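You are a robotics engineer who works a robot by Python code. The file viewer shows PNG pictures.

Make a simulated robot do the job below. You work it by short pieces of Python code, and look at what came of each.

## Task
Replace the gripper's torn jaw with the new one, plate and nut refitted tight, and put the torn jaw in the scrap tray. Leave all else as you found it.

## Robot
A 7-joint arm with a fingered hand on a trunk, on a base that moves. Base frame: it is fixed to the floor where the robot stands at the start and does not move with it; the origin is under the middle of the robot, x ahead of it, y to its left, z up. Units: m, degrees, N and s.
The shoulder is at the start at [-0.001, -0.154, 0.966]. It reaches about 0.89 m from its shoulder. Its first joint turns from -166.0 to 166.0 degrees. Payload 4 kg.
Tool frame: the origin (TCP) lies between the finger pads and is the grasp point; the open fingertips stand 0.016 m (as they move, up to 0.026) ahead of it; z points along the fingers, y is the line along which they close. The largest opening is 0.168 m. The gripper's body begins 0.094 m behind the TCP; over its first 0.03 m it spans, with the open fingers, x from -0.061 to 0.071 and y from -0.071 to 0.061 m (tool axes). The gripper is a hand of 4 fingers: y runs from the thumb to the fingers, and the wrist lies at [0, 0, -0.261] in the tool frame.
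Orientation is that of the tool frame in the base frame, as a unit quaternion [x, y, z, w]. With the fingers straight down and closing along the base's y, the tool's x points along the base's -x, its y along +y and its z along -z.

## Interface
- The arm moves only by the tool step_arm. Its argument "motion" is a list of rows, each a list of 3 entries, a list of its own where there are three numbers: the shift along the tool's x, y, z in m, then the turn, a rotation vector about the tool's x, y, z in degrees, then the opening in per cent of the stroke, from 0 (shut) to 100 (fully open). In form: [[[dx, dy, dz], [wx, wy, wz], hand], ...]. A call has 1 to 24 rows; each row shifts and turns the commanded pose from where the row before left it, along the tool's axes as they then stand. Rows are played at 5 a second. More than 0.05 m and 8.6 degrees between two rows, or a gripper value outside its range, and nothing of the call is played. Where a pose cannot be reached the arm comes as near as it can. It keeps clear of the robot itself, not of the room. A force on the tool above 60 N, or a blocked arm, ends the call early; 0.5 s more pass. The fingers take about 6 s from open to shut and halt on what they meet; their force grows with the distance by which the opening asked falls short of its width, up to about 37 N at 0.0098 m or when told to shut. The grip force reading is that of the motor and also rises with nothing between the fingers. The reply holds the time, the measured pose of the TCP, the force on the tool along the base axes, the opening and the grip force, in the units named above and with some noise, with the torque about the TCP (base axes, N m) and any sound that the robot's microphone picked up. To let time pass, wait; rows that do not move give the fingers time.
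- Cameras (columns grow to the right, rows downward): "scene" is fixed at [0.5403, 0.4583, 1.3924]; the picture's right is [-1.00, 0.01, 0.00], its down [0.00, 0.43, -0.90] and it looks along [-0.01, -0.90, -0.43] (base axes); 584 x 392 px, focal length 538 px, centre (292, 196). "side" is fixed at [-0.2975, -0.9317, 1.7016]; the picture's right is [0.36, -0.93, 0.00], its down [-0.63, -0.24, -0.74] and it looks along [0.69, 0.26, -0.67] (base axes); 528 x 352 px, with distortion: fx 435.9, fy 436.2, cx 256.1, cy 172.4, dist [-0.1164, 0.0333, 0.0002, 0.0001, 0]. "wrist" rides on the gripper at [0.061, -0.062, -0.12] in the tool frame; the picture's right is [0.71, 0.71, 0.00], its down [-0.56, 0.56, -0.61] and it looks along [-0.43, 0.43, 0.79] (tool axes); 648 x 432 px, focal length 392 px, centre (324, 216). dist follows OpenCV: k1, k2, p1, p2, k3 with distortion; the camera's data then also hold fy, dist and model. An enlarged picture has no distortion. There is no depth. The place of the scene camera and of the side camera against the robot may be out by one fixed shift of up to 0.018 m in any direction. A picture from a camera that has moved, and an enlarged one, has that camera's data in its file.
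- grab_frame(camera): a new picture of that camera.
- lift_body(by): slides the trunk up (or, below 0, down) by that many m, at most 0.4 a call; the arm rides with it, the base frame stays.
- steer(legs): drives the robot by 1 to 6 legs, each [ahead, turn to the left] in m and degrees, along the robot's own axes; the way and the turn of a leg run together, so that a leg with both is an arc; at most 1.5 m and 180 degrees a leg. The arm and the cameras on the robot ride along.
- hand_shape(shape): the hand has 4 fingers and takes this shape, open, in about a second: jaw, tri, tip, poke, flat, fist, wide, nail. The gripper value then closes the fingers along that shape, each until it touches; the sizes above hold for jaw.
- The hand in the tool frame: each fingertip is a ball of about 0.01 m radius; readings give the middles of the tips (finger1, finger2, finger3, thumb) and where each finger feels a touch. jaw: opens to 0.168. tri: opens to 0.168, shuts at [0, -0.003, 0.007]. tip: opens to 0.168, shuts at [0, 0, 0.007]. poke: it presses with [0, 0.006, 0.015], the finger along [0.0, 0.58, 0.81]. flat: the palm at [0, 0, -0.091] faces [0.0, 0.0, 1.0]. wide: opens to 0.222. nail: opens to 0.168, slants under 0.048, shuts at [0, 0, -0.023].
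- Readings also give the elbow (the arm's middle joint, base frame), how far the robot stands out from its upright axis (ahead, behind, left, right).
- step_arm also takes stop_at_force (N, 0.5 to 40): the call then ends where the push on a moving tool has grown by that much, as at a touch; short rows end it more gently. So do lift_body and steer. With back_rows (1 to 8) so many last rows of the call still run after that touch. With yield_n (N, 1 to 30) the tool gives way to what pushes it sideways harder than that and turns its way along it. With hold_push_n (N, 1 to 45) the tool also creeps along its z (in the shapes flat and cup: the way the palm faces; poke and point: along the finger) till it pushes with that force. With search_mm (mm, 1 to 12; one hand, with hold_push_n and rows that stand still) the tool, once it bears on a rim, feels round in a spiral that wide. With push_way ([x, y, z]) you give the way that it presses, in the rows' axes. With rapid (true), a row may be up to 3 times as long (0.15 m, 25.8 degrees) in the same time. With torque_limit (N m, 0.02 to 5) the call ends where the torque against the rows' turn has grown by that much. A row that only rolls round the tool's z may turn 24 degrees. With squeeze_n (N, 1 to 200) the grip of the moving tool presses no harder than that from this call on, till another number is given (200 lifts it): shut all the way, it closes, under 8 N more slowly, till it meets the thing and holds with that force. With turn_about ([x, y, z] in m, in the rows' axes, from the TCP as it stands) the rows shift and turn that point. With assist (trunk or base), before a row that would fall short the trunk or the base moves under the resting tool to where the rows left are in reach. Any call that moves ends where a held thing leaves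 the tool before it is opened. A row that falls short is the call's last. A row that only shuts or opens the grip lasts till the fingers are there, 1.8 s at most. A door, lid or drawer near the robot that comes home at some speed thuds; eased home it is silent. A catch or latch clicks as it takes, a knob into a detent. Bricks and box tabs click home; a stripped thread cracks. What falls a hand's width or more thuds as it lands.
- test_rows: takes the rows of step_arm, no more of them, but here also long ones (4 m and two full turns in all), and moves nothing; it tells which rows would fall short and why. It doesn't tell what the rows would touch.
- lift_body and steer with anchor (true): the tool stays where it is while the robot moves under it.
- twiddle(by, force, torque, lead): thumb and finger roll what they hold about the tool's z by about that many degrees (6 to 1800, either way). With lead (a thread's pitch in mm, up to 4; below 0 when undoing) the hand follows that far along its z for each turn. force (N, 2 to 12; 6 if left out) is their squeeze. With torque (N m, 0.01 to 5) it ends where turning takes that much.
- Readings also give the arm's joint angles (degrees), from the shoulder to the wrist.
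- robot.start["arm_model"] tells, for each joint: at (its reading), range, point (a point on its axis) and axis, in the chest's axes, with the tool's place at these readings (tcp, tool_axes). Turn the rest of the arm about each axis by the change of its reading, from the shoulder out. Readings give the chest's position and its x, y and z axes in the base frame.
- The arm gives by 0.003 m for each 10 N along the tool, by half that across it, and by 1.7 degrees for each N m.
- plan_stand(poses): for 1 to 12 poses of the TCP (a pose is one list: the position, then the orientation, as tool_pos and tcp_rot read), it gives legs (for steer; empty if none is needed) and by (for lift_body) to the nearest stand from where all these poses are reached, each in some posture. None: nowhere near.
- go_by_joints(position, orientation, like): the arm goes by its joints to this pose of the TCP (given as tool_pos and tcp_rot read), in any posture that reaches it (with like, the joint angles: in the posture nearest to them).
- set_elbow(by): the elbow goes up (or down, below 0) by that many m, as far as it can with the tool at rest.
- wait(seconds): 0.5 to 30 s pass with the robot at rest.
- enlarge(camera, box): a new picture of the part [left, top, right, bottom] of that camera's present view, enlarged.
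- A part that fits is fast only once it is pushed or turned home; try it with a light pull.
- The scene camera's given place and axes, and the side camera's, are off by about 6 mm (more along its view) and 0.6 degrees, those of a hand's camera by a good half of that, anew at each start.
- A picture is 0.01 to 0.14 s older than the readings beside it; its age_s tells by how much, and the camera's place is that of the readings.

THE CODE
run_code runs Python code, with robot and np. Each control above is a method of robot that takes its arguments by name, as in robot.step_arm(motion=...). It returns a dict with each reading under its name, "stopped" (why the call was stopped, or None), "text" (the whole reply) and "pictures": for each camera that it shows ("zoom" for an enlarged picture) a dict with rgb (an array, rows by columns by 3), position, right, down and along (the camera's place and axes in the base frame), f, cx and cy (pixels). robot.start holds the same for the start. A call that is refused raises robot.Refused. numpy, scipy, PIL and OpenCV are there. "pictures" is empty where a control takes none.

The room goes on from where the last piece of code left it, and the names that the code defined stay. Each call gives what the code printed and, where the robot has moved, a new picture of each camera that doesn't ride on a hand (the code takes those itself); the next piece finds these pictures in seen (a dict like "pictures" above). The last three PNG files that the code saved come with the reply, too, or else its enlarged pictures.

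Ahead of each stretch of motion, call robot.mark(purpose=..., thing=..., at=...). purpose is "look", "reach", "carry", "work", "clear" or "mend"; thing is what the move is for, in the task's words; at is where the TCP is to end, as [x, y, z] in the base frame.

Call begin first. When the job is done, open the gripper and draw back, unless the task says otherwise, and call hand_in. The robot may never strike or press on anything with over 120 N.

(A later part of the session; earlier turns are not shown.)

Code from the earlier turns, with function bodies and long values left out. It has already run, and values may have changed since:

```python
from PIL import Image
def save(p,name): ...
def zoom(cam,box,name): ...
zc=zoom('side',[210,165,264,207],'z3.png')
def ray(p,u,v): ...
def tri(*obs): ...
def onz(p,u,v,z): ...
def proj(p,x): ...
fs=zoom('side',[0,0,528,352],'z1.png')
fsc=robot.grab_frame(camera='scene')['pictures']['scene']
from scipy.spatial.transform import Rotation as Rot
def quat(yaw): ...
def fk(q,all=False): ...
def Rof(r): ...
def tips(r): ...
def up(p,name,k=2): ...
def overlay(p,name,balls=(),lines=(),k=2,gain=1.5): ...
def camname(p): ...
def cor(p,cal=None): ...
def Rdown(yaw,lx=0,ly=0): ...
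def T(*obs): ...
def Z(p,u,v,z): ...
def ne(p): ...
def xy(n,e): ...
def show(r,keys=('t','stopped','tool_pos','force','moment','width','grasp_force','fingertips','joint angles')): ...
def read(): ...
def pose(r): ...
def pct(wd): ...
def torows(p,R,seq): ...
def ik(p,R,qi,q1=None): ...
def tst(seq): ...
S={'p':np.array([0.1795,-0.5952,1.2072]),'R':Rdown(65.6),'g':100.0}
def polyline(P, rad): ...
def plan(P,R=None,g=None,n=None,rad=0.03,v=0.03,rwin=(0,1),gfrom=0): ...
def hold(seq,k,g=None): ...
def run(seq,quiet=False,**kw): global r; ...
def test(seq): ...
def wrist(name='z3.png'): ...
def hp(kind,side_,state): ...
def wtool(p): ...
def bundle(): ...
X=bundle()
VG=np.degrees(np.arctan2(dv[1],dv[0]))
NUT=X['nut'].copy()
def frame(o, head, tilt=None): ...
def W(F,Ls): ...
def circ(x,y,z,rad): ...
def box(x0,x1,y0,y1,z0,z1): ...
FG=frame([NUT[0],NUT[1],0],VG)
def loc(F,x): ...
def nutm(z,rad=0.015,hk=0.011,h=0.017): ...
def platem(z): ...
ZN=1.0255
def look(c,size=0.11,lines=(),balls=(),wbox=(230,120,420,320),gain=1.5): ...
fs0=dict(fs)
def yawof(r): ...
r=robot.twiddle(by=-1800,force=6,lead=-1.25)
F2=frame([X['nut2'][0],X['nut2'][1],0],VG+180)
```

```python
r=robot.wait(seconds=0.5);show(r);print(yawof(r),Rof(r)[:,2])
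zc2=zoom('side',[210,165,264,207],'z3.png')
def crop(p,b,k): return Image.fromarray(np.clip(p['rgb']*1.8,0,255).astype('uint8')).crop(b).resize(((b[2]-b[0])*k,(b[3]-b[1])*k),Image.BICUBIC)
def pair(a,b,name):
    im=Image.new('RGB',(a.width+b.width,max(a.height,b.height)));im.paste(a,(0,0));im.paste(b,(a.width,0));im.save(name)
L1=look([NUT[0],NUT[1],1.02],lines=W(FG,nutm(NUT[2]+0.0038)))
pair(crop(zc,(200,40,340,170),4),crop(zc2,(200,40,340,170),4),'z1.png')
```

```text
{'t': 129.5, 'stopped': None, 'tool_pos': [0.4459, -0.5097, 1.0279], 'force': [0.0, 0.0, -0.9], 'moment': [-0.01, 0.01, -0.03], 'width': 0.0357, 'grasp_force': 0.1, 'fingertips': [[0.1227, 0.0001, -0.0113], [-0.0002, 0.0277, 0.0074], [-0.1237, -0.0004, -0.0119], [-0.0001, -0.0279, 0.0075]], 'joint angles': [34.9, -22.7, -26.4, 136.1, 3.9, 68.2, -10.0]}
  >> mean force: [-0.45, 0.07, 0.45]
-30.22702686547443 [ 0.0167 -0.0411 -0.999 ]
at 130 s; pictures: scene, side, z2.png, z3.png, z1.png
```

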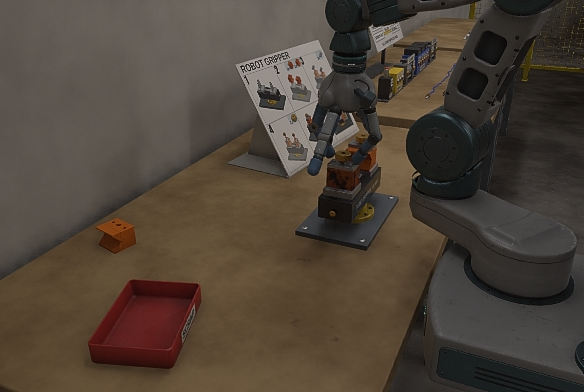

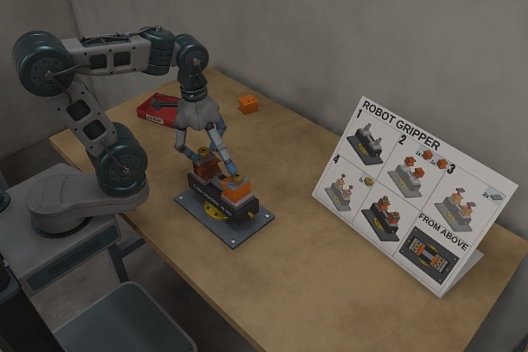

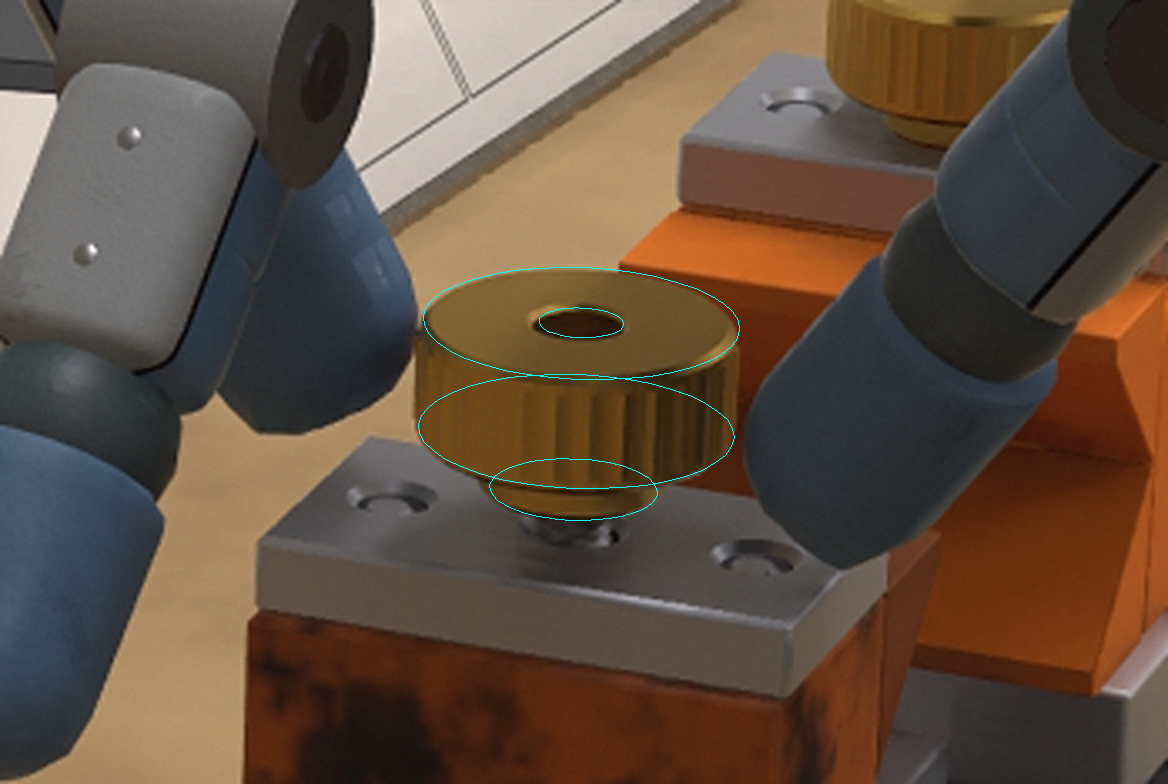

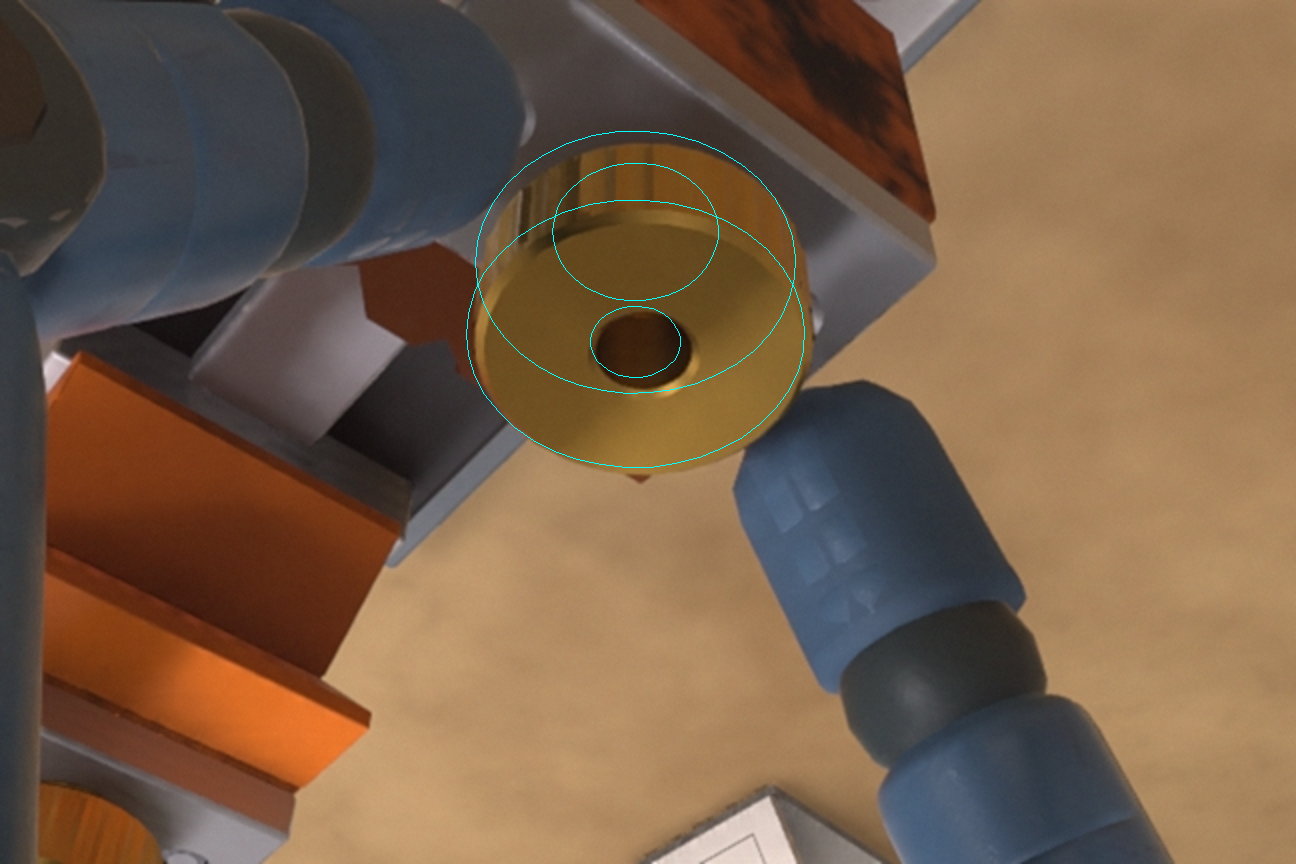

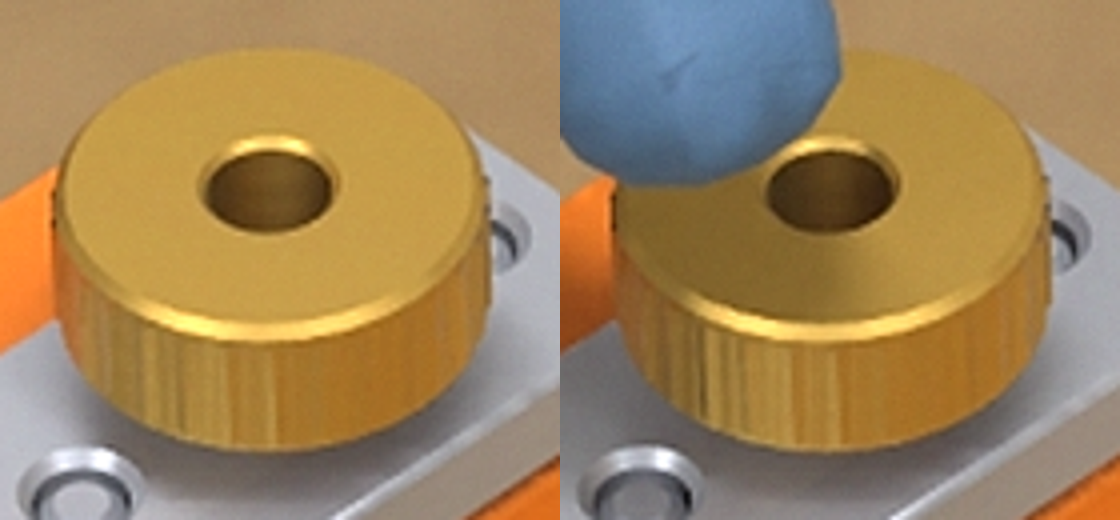

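```python
def joints(r):
    q=np.array(r['joint angles']);a,b,js=fk(q,True);return np.array(r['chest position'])+js@np.array(r['chest axes'])
J=joints(r);print(J,np.linalg.norm(J[1,:2]-NUT[:2]))
print(robot.test_rows(motion=[[[0,0,0],[0,0,-20],21]]*7+[[[0,0,0],[0,0,20],21]]*15)['text'])
```

```text
[[ 0.202  -0.2356  0.9403]
 [ 0.2868 -0.3784  1.0203]
 [ 0.2868 -0.3784  1.1001]
 [ 0.219  -0.3281  1.3509]
 [ 0.3886 -0.4541  1.3134]
 [ 0.442  -0.5001  1.2883]
 [ 0.4429 -0.503   1.2183]] 0.20570045838094297
every row is in reach
fingertips at the last pose, as now bent (base frame): [[0.424, -0.631, 1.044], [0.419, -0.506, 1.021], [0.467, -0.388, 1.036], [0.473, -0.516, 1.022]]
at 130 s; pictures: scene, side
```

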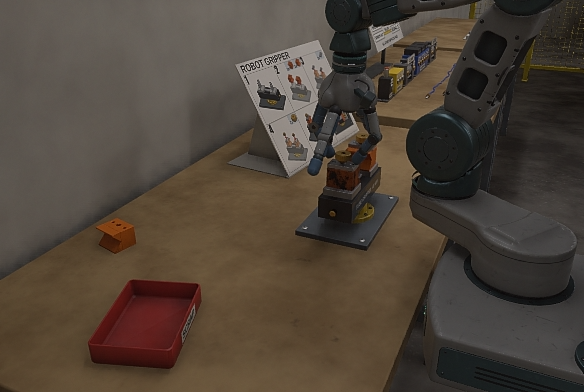

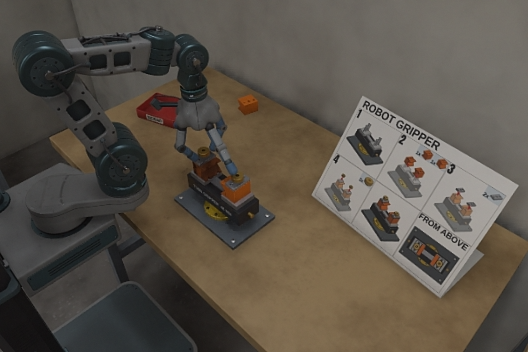

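```python
robot.mark(purpose='mend',thing='nut: hand upright and shoulder clear for turning',at=[float(NUT[0]),float(NUT[1]),1.0297])
S.update(p=np.array(r['tool_pos']),R=pose(r)[1],g=pct(0.0357))
run(plan([[NUT[0],NUT[1],1.0297]],Rdown(-30),pct(0.040),n=3))
r=robot.set_elbow(by=0.012);show(r);print(yawof(r),Rof(r)[:,2],np.linalg.norm(joints(r)[1,:2]-NUT[:2]))
```

```text
{'t': 130.7, 'stopped': None, 'tool_pos': [0.4447, -0.5099, 1.0302], 'force': [-0.1, -0.6, 0.4], 'moment': [0.01, -0.01, 0.0], 'width': 0.0393, 'grasp_force': 0.1, 'fingertips': [[0.1241, -0.0003, -0.0116], [0.0005, 0.0288, 0.0068], [-0.1237, -0.0004, -0.0119], [-0.0001, -0.0287, 0.0066]], 'joint angles': [36.0, -21.4, -24.3, 134.1, 0.3, 70.0, -9.5]}
  >> joints allow a turn about the tool's z of: [210.0, -180.0]
  meas-cmd mm [-0.2  0.1  0.5] rot [-0.1  -0.06  0.26]
{'t': 131.9, 'stopped': None, 'tool_pos': [0.446, -0.5092, 1.029], 'force': [0.4, -0.4, 0.6], 'moment': [-0.01, 0.04, 0.01], 'width': 0.0393, 'grasp_force': 0.1, 'fingertips': [[0.1241, -0.0003, -0.0116], [0.0005, 0.0288, 0.0068], [-0.1237, -0.0004, -0.0119], [-0.0001, -0.0287, 0.0066]], 'joint angles': [52.4, -48.1, -17.9, 129.1, 0.5, 68.8, 0.6]}
-29.74274268368962 [-0.0007 -0.0027 -1.    ] 0.23371706075679036
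at 132 s; pictures: scene, side
```

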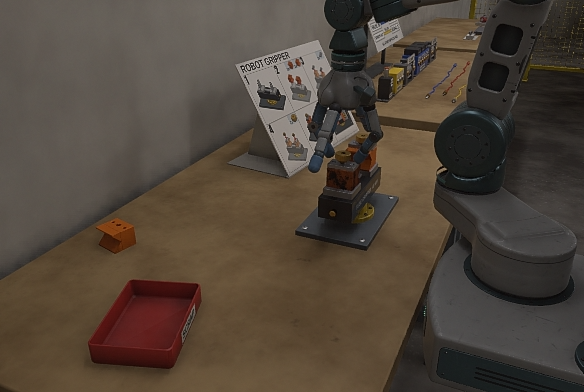

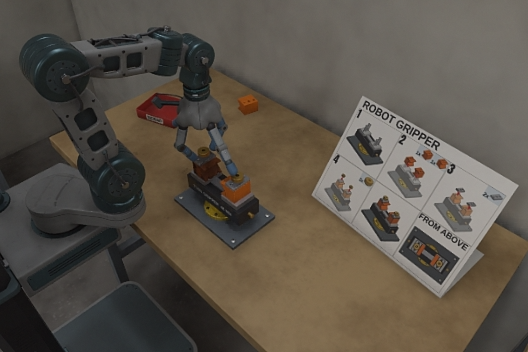

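```python
def roll(seq,deg,g=None,step=23.5,dz=0):
    p,R,g0=seq[-1] if seq else (S['p'],S['R'],S['g']);g=g0 if g is None else g
    n=int(np.ceil(abs(deg)/step+1));wt=np.r_[0.5,np.ones(max(n-2,0)),0.5];c=np.cumsum(wt)/wt.sum()
    return list(seq)+[(p+np.array([0,0,dz*k]),R*Rot.from_rotvec([0,0,np.radians(deg*k)]),g) for k in c]
robot.mark(purpose='work',thing='nut: unscrew it',at=[float(NUT[0]),float(NUT[1]),1.035])
run(hold([],1,0),squeeze_n=8)
run(roll([],-140),torque_limit=0.3)
L1=look([NUT[0],NUT[1],1.02],lines=W(FG,nutm(NUT[2]+0.0043)))
```

```text
{'t': 133.4, 'stopped': None, 'tool_pos': [0.4451, -0.5114, 1.0289], 'force': [1.2, -1.1, 0.7], 'moment': [-0.06, 0.01, -0.02], 'width': 0.0269, 'grasp_force': 8.0, 'fingertips': [[0.1102, 0.0008, -0.0031], [-0.0003, 0.0228, 0.0069], [-0.1121, -0.0003, -0.003], [0.0001, -0.0211, 0.0062]], 'joint angles': [52.3, -47.9, -17.9, 129.1, 0.4, 68.6, 0.6]}
  >> mean force: [0.47, -0.55, 0.23] | touch: [-, [0.0004, 0.016, 0.0073], [-0.1126, 0.0001, 0.0061], [0.0005, -0.0138, 0.0052]] | joints allow a turn about the tool's z of: [200.0, -180.0]
  meas-cmd mm [ 0.2 -1.4 -0.8] rot [-0.1  -0.06  0.26]
{'t': 135.3, 'stopped': None, 'tool_pos': [0.4468, -0.5102, 1.0301], 'force': [2.4, -0.4, 0.0], 'moment': [0.0, 0.0, -0.02], 'width': 0.0267, 'grasp_force': 7.9, 'fingertips': [[0.0968, -0.0004, 0.0052], [-0.0002, 0.0221, 0.0055], [-0.1088, -0.0003, -0.0015], [-0.0002, -0.0215, 0.0058]], 'joint angles': [64.6, -64.8, -11.0, 122.9, 0.2, 68.0, -134.9]}
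  >> touch: [-, [0.0009, 0.0147, 0.0065], -, [0.0003, -0.0145, 0.0066]] | joints allow a turn about the tool's z of: [340.0, -40.0]
  meas-cmd mm [ 1.9 -0.2  0.4] rot [-0.09 -0.13  0.51]
at 135 s; pictures: scene, side, z1.png, z2.png, z3.png
```

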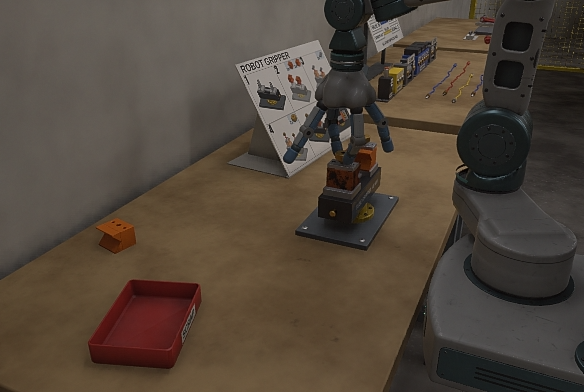

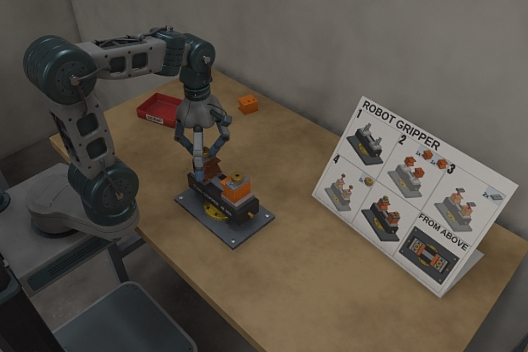

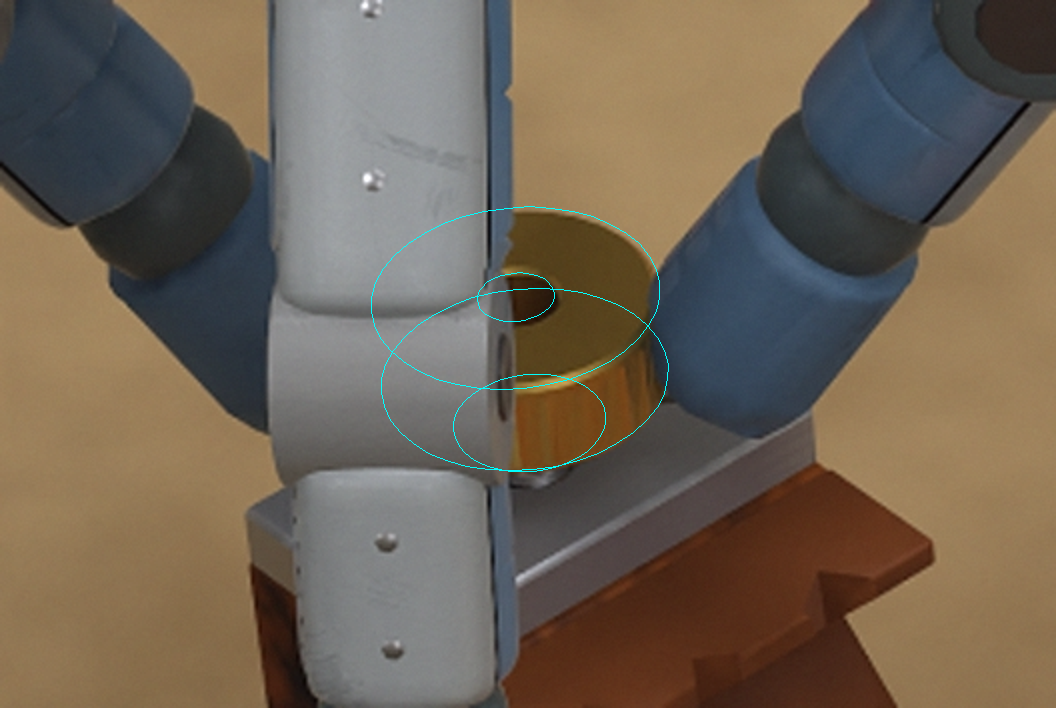

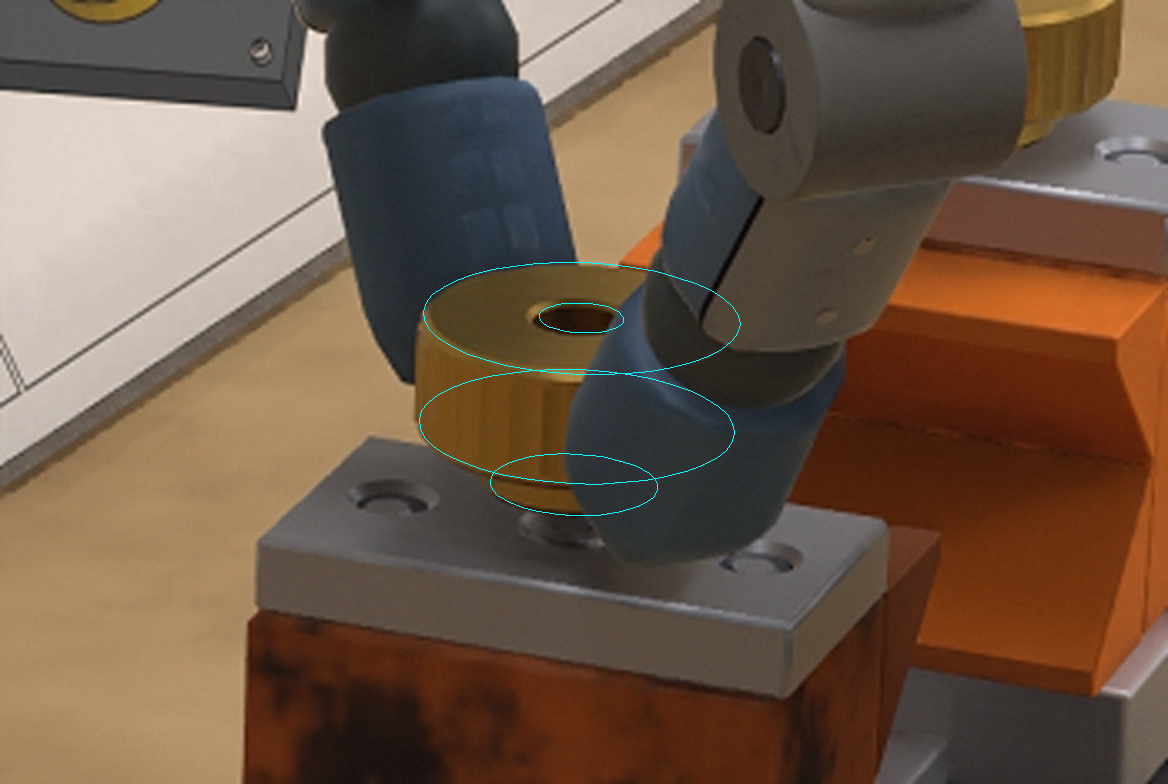

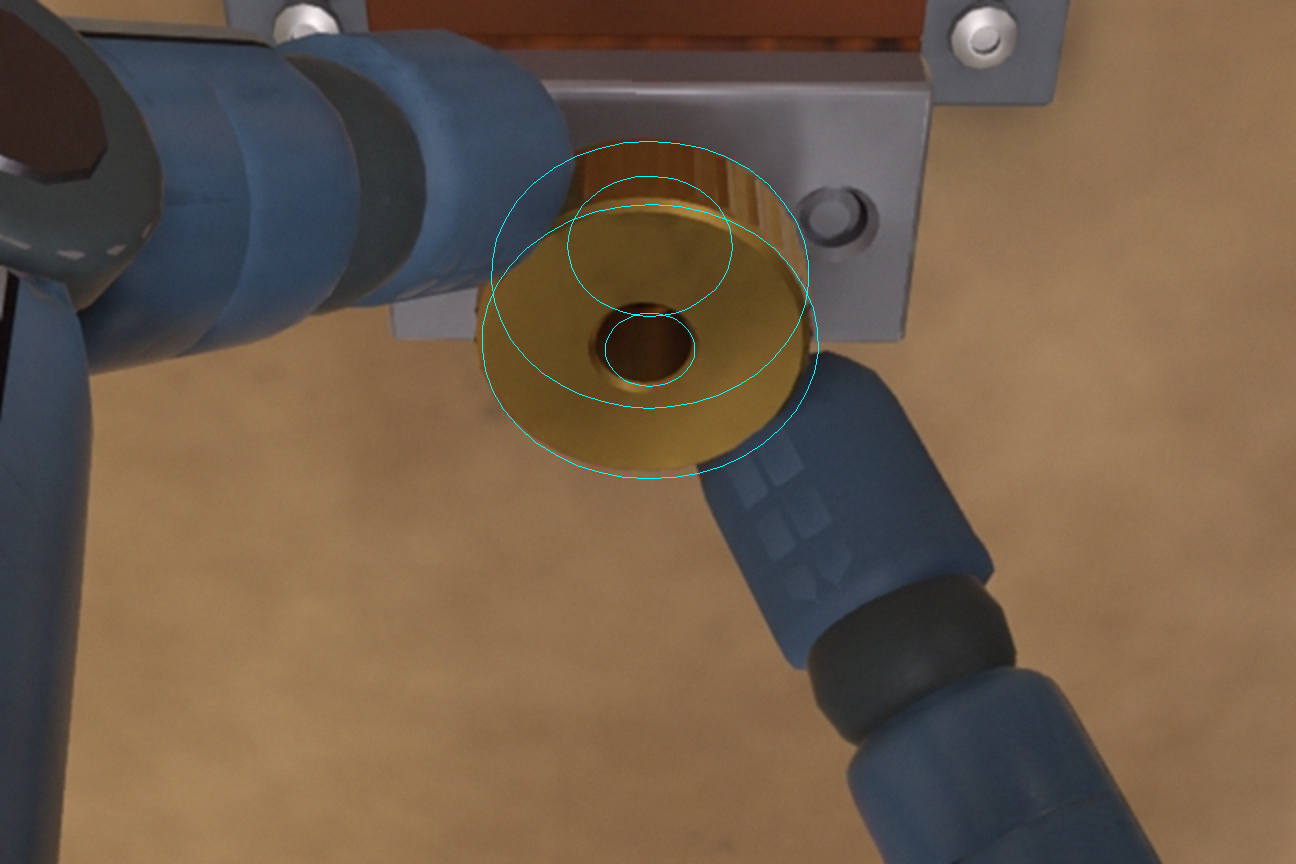

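```python
robot.mark(purpose='work',thing='nut: unscrew it',at=[float(NUT[0]),float(NUT[1]),1.035])
r=robot.hand_shape(shape='jaw');show(r);S['g']=100
run(roll([],290,pct(0.038),step=16))
run(hold([],1,0),squeeze_n=8)
L1=look([NUT[0],NUT[1],1.02],lines=W(FG,nutm(NUT[2]+0.0043)))
```

```text
{'t': 136.2, 'stopped': None, 'tool_pos': [0.4437, -0.5117, 1.0291], 'force': [-0.3, -1.1, 0.1], 'moment': [0.0, 0.0, 0.0], 'width': 0.1669, 'grasp_force': 0.0, 'fingertips': [[0.0942, -0.0003, 0.0072], [0.0002, 0.0871, 0.0091], [-0.0952, -0.0002, 0.0067], [0.0009, -0.0901, 0.0078]], 'joint angles': [64.6, -64.8, -11.1, 123.1, 0.3, 68.0, -134.6]}
{'t': 140.7, 'stopped': None, 'tool_pos': [0.4442, -0.51, 1.0309], 'force': [0.6, 0.9, -0.1], 'moment': [0.02, 0.0, 0.03], 'width': 0.0382, 'grasp_force': 0.1, 'fingertips': [[0.0277, -0.0002, 0.007], [-0.0003, 0.0278, 0.006], [-0.0291, -0.0004, 0.0069], [0.0005, -0.0284, 0.0076]], 'joint angles': [32.2, -14.2, -24.9, 134.6, -0.2, 70.3, 137.6]}
  >> joints allow a turn about the tool's z of: [50.0, -330.0]
  meas-cmd mm [-0.7 -0.   1.2] rot [0.08 0.08 0.16]
{'t': 142.2, 'stopped': None, 'tool_pos': [0.4447, -0.51, 1.0305], 'force': [0.8, 0.2, 0.1], 'moment': [-0.02, -0.06, 0.05], 'width': 0.0274, 'grasp_force': 7.9, 'fingertips': [[0.0212, 0.0, 0.0061], [-0.0003, 0.0216, 0.0064], [-0.0219, 0.0002, 0.007], [-0.0002, -0.0227, 0.0064]], 'joint angles': [32.2, -14.3, -24.8, 134.6, -0.2, 70.2, 137.4]}
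  >> mean force: [0.39, -0.2, 0.3] | touch: [[0.0144, -0.0005, 0.0054], [-0.0011, 0.0141, 0.0061], [-0.0157, -0.001, 0.0071], [0.0003, -0.016, 0.0071]] | joints allow a turn about the tool's z of: [50.0, -330.0]
  meas-cmd mm [-0.2 -0.   0.8] rot [-0.   -0.    0.32]
at 142 s; pictures: scene, side, z1.png, z2.png, z3.png
```

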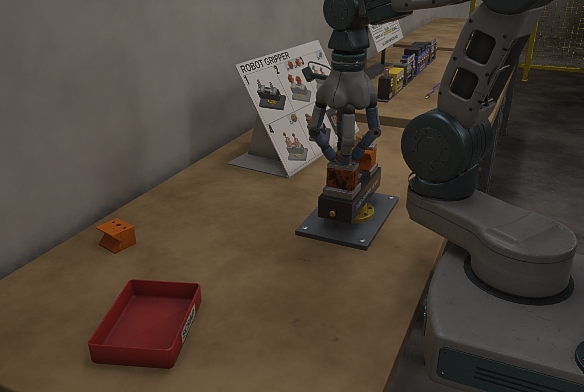

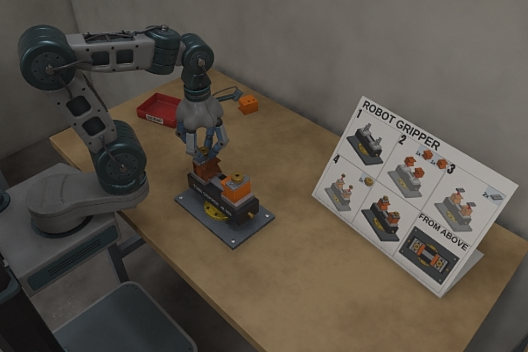

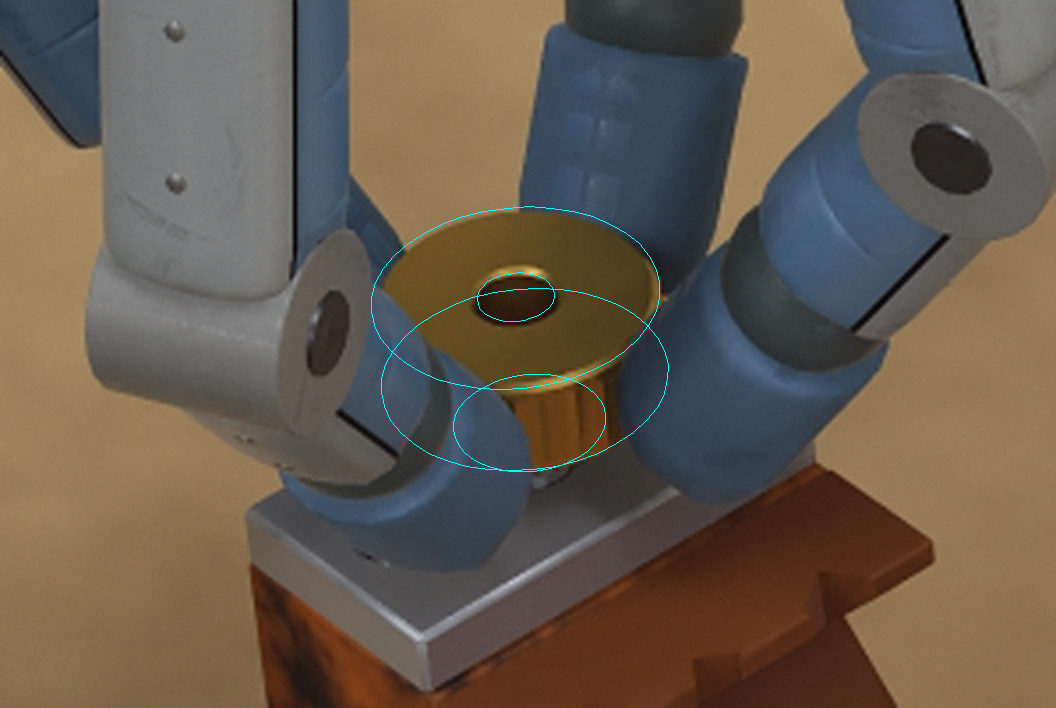

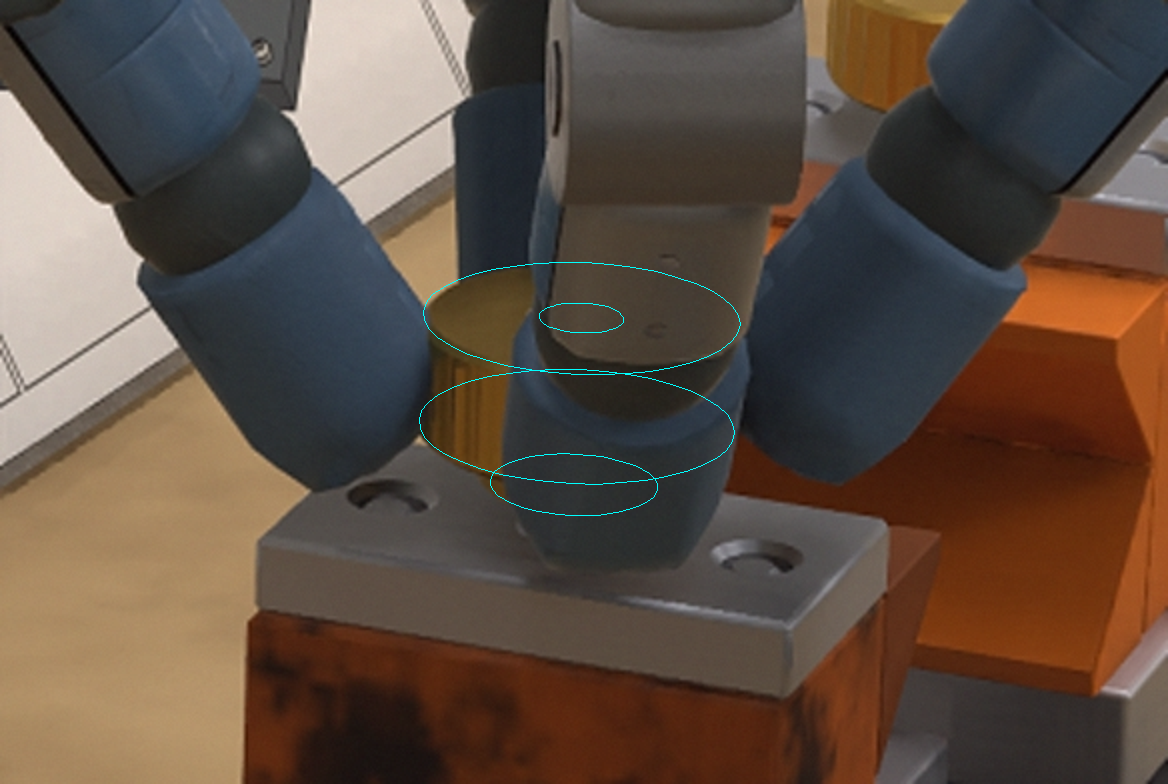

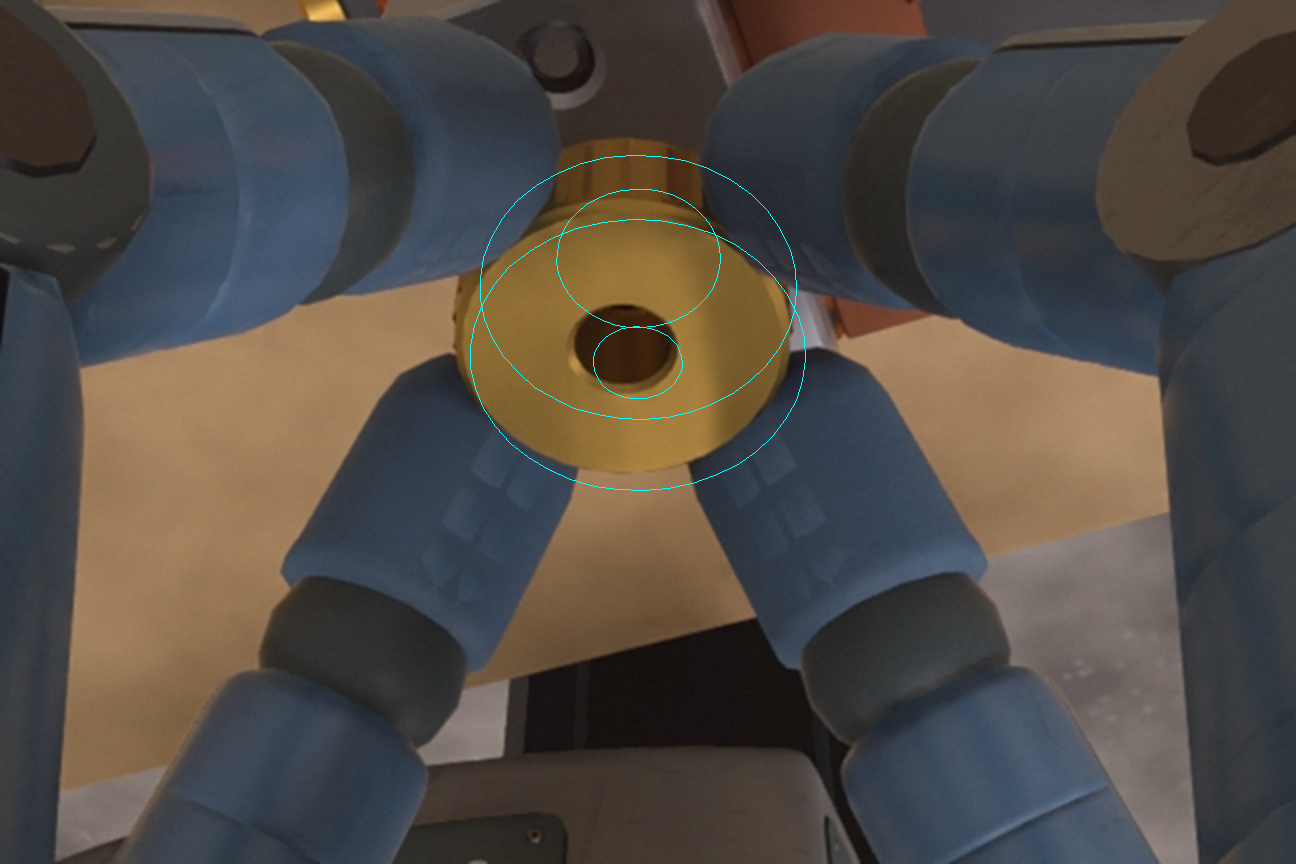

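```python
def nutz():
    p=robot.enlarge(camera='side',box=[190,135,220,160])['pictures']['zoom'];return p
try:
    run(hold(roll([],-290,dz=0.002),2),torque_limit=0.3)
except robot.Refused as e:
    print('refused',e)
L1=look([NUT[0],NUT[1],1.02],lines=W(FG,nutm(NUT[2]+0.0052)))
```

```text
{'t': 145.4, 'stopped': None, 'tool_pos': [0.4452, -0.5106, 1.0319], 'force': [2.4, 0.4, -1.8], 'moment': [0.01, -0.04, -0.04], 'width': 0.0269, 'grasp_force': 8.1, 'fingertips': [[0.0212, 0.0, 0.0061], [-0.0003, 0.0216, 0.0064], [-0.0223, -0.0005, 0.0071], [-0.0003, -0.0237, 0.0063]], 'joint angles': [64.6, -65.0, -11.1, 122.8, 0.7, 68.5, -134.9]}
  >> mean force: [2.57, 0.18, -1.74] | touch: [[0.0141, 0.0003, 0.0058], [-0.001, 0.0137, 0.0057], [-0.0158, -0.0004, 0.0064], [0.0003, -0.0147, 0.0054]] | joints allow a turn about the tool's z of: [340.0, -40.0]
  meas-cmd mm [ 0.3 -0.6  0.2] rot [-0.06  0.34  0.39]
at 145 s; pictures: scene, side, z1.png, z2.png, z3.png
```

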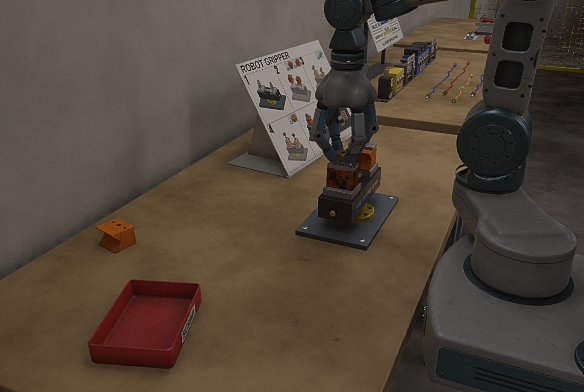

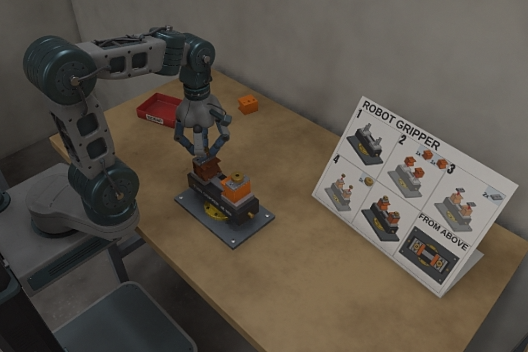

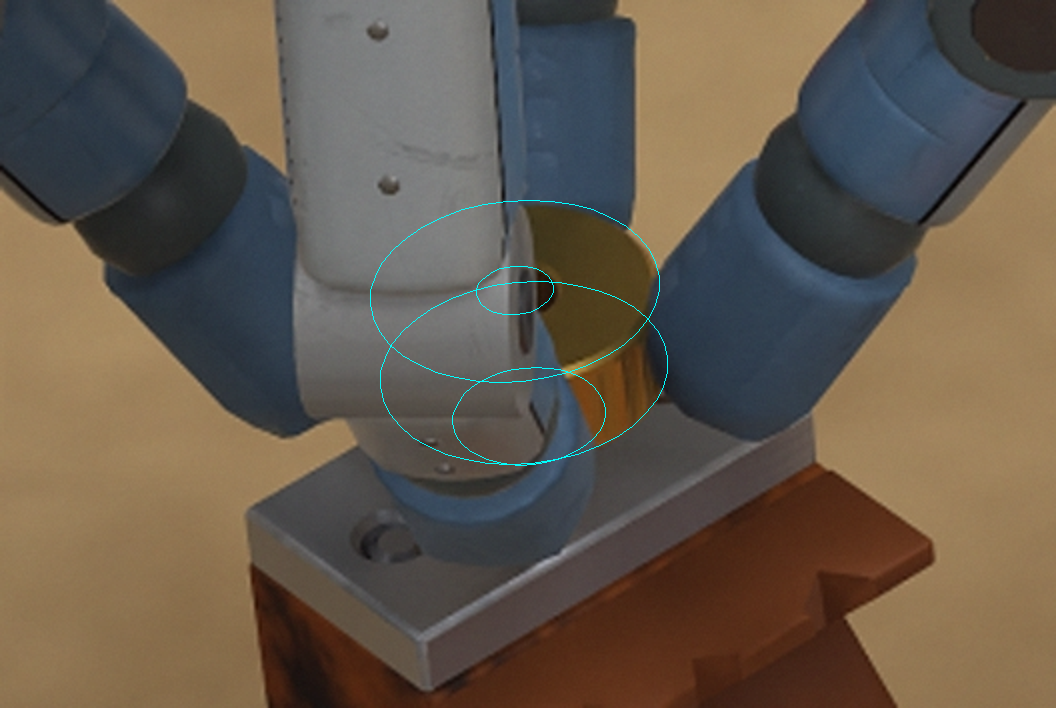

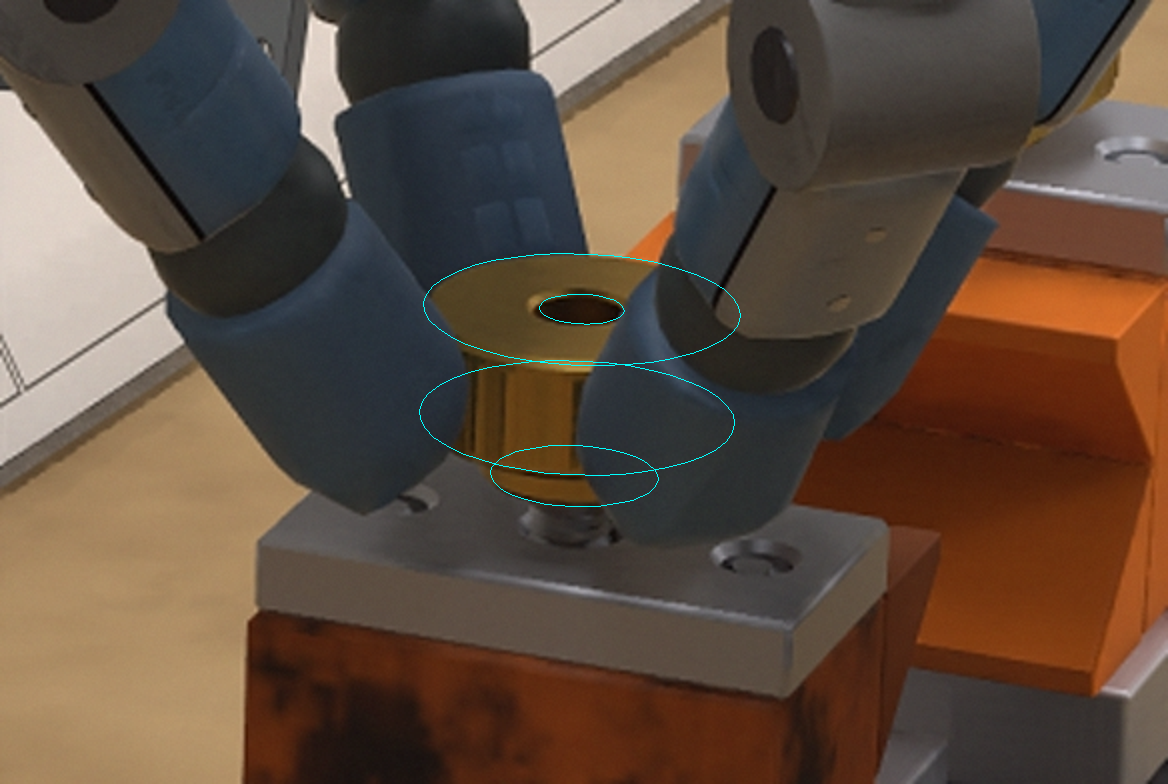

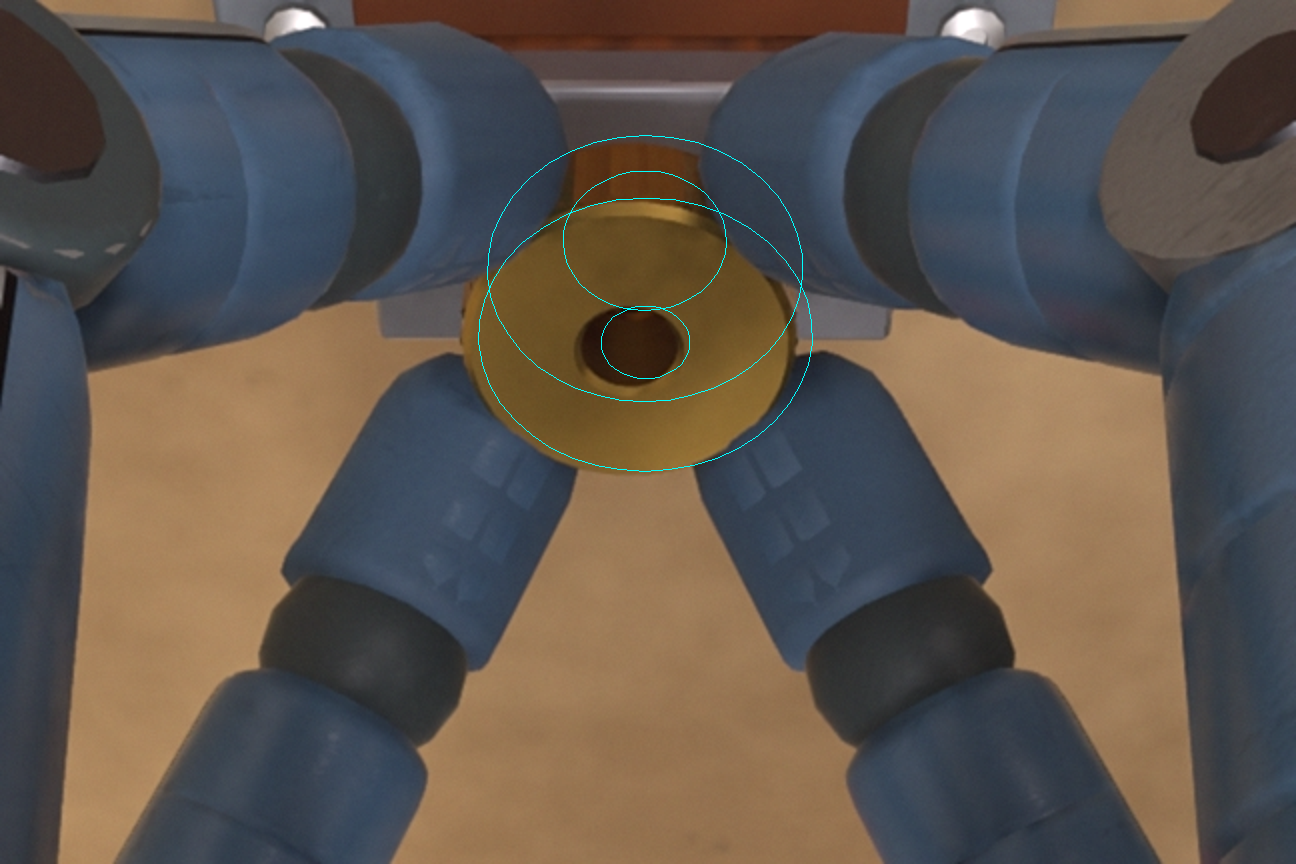

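```python
rise=0.0052
def undo_stroke():
    global rise
    zg=1.0255+rise
    run(roll(hold([],1,pct(0.039)),290,dz=zg-S['p'][2]),quiet=True)
    if r['stopped']: show(r);return True
    run(hold([],1,0),squeeze_n=8,quiet=True)
    run(hold(roll([],-290,dz=0.0026),2),torque_limit=0.3);rise+=0.00125*290/360
    return bool(r['stopped']) or r['mean force'][2]>-1.6
for i in range(2):
    if undo_stroke(): break
print(rise)
L1=look([NUT[0],NUT[1],1.02],lines=W(FG,nutm(NUT[2]+rise)))
```

```text
{'t': 154.2, 'stopped': None, 'tool_pos': [0.4464, -0.5103, 1.0332], 'force': [0.7, 0.3, -2.1], 'moment': [-0.02, -0.03, 0.02], 'width': 0.0247, 'grasp_force': 7.8, 'fingertips': [[0.0217, -0.0006, 0.0061], [-0.0006, 0.0207, 0.0066], [-0.0225, -0.0009, 0.0058], [-0.0005, -0.0225, 0.0071]], 'joint angles': [65.5, -65.9, -10.6, 121.9, 0.4, 68.8, -134.7]}
  >> mean force: [1.42, 0.08, -1.07] | touch: [[0.0151, -0.0004, 0.006], [0.0011, 0.0151, 0.007], [-0.015, -0.0002, 0.0073], [0.0005, -0.0159, 0.0068]] | joints allow a turn about the tool's z of: [340.0, -40.0]
  meas-cmd mm [ 1.5 -0.3 -0.1] rot [-0.15  0.21  0.51]
0.006206944444444444
at 154 s; pictures: scene, side, z1.png, z2.png, z3.png
```

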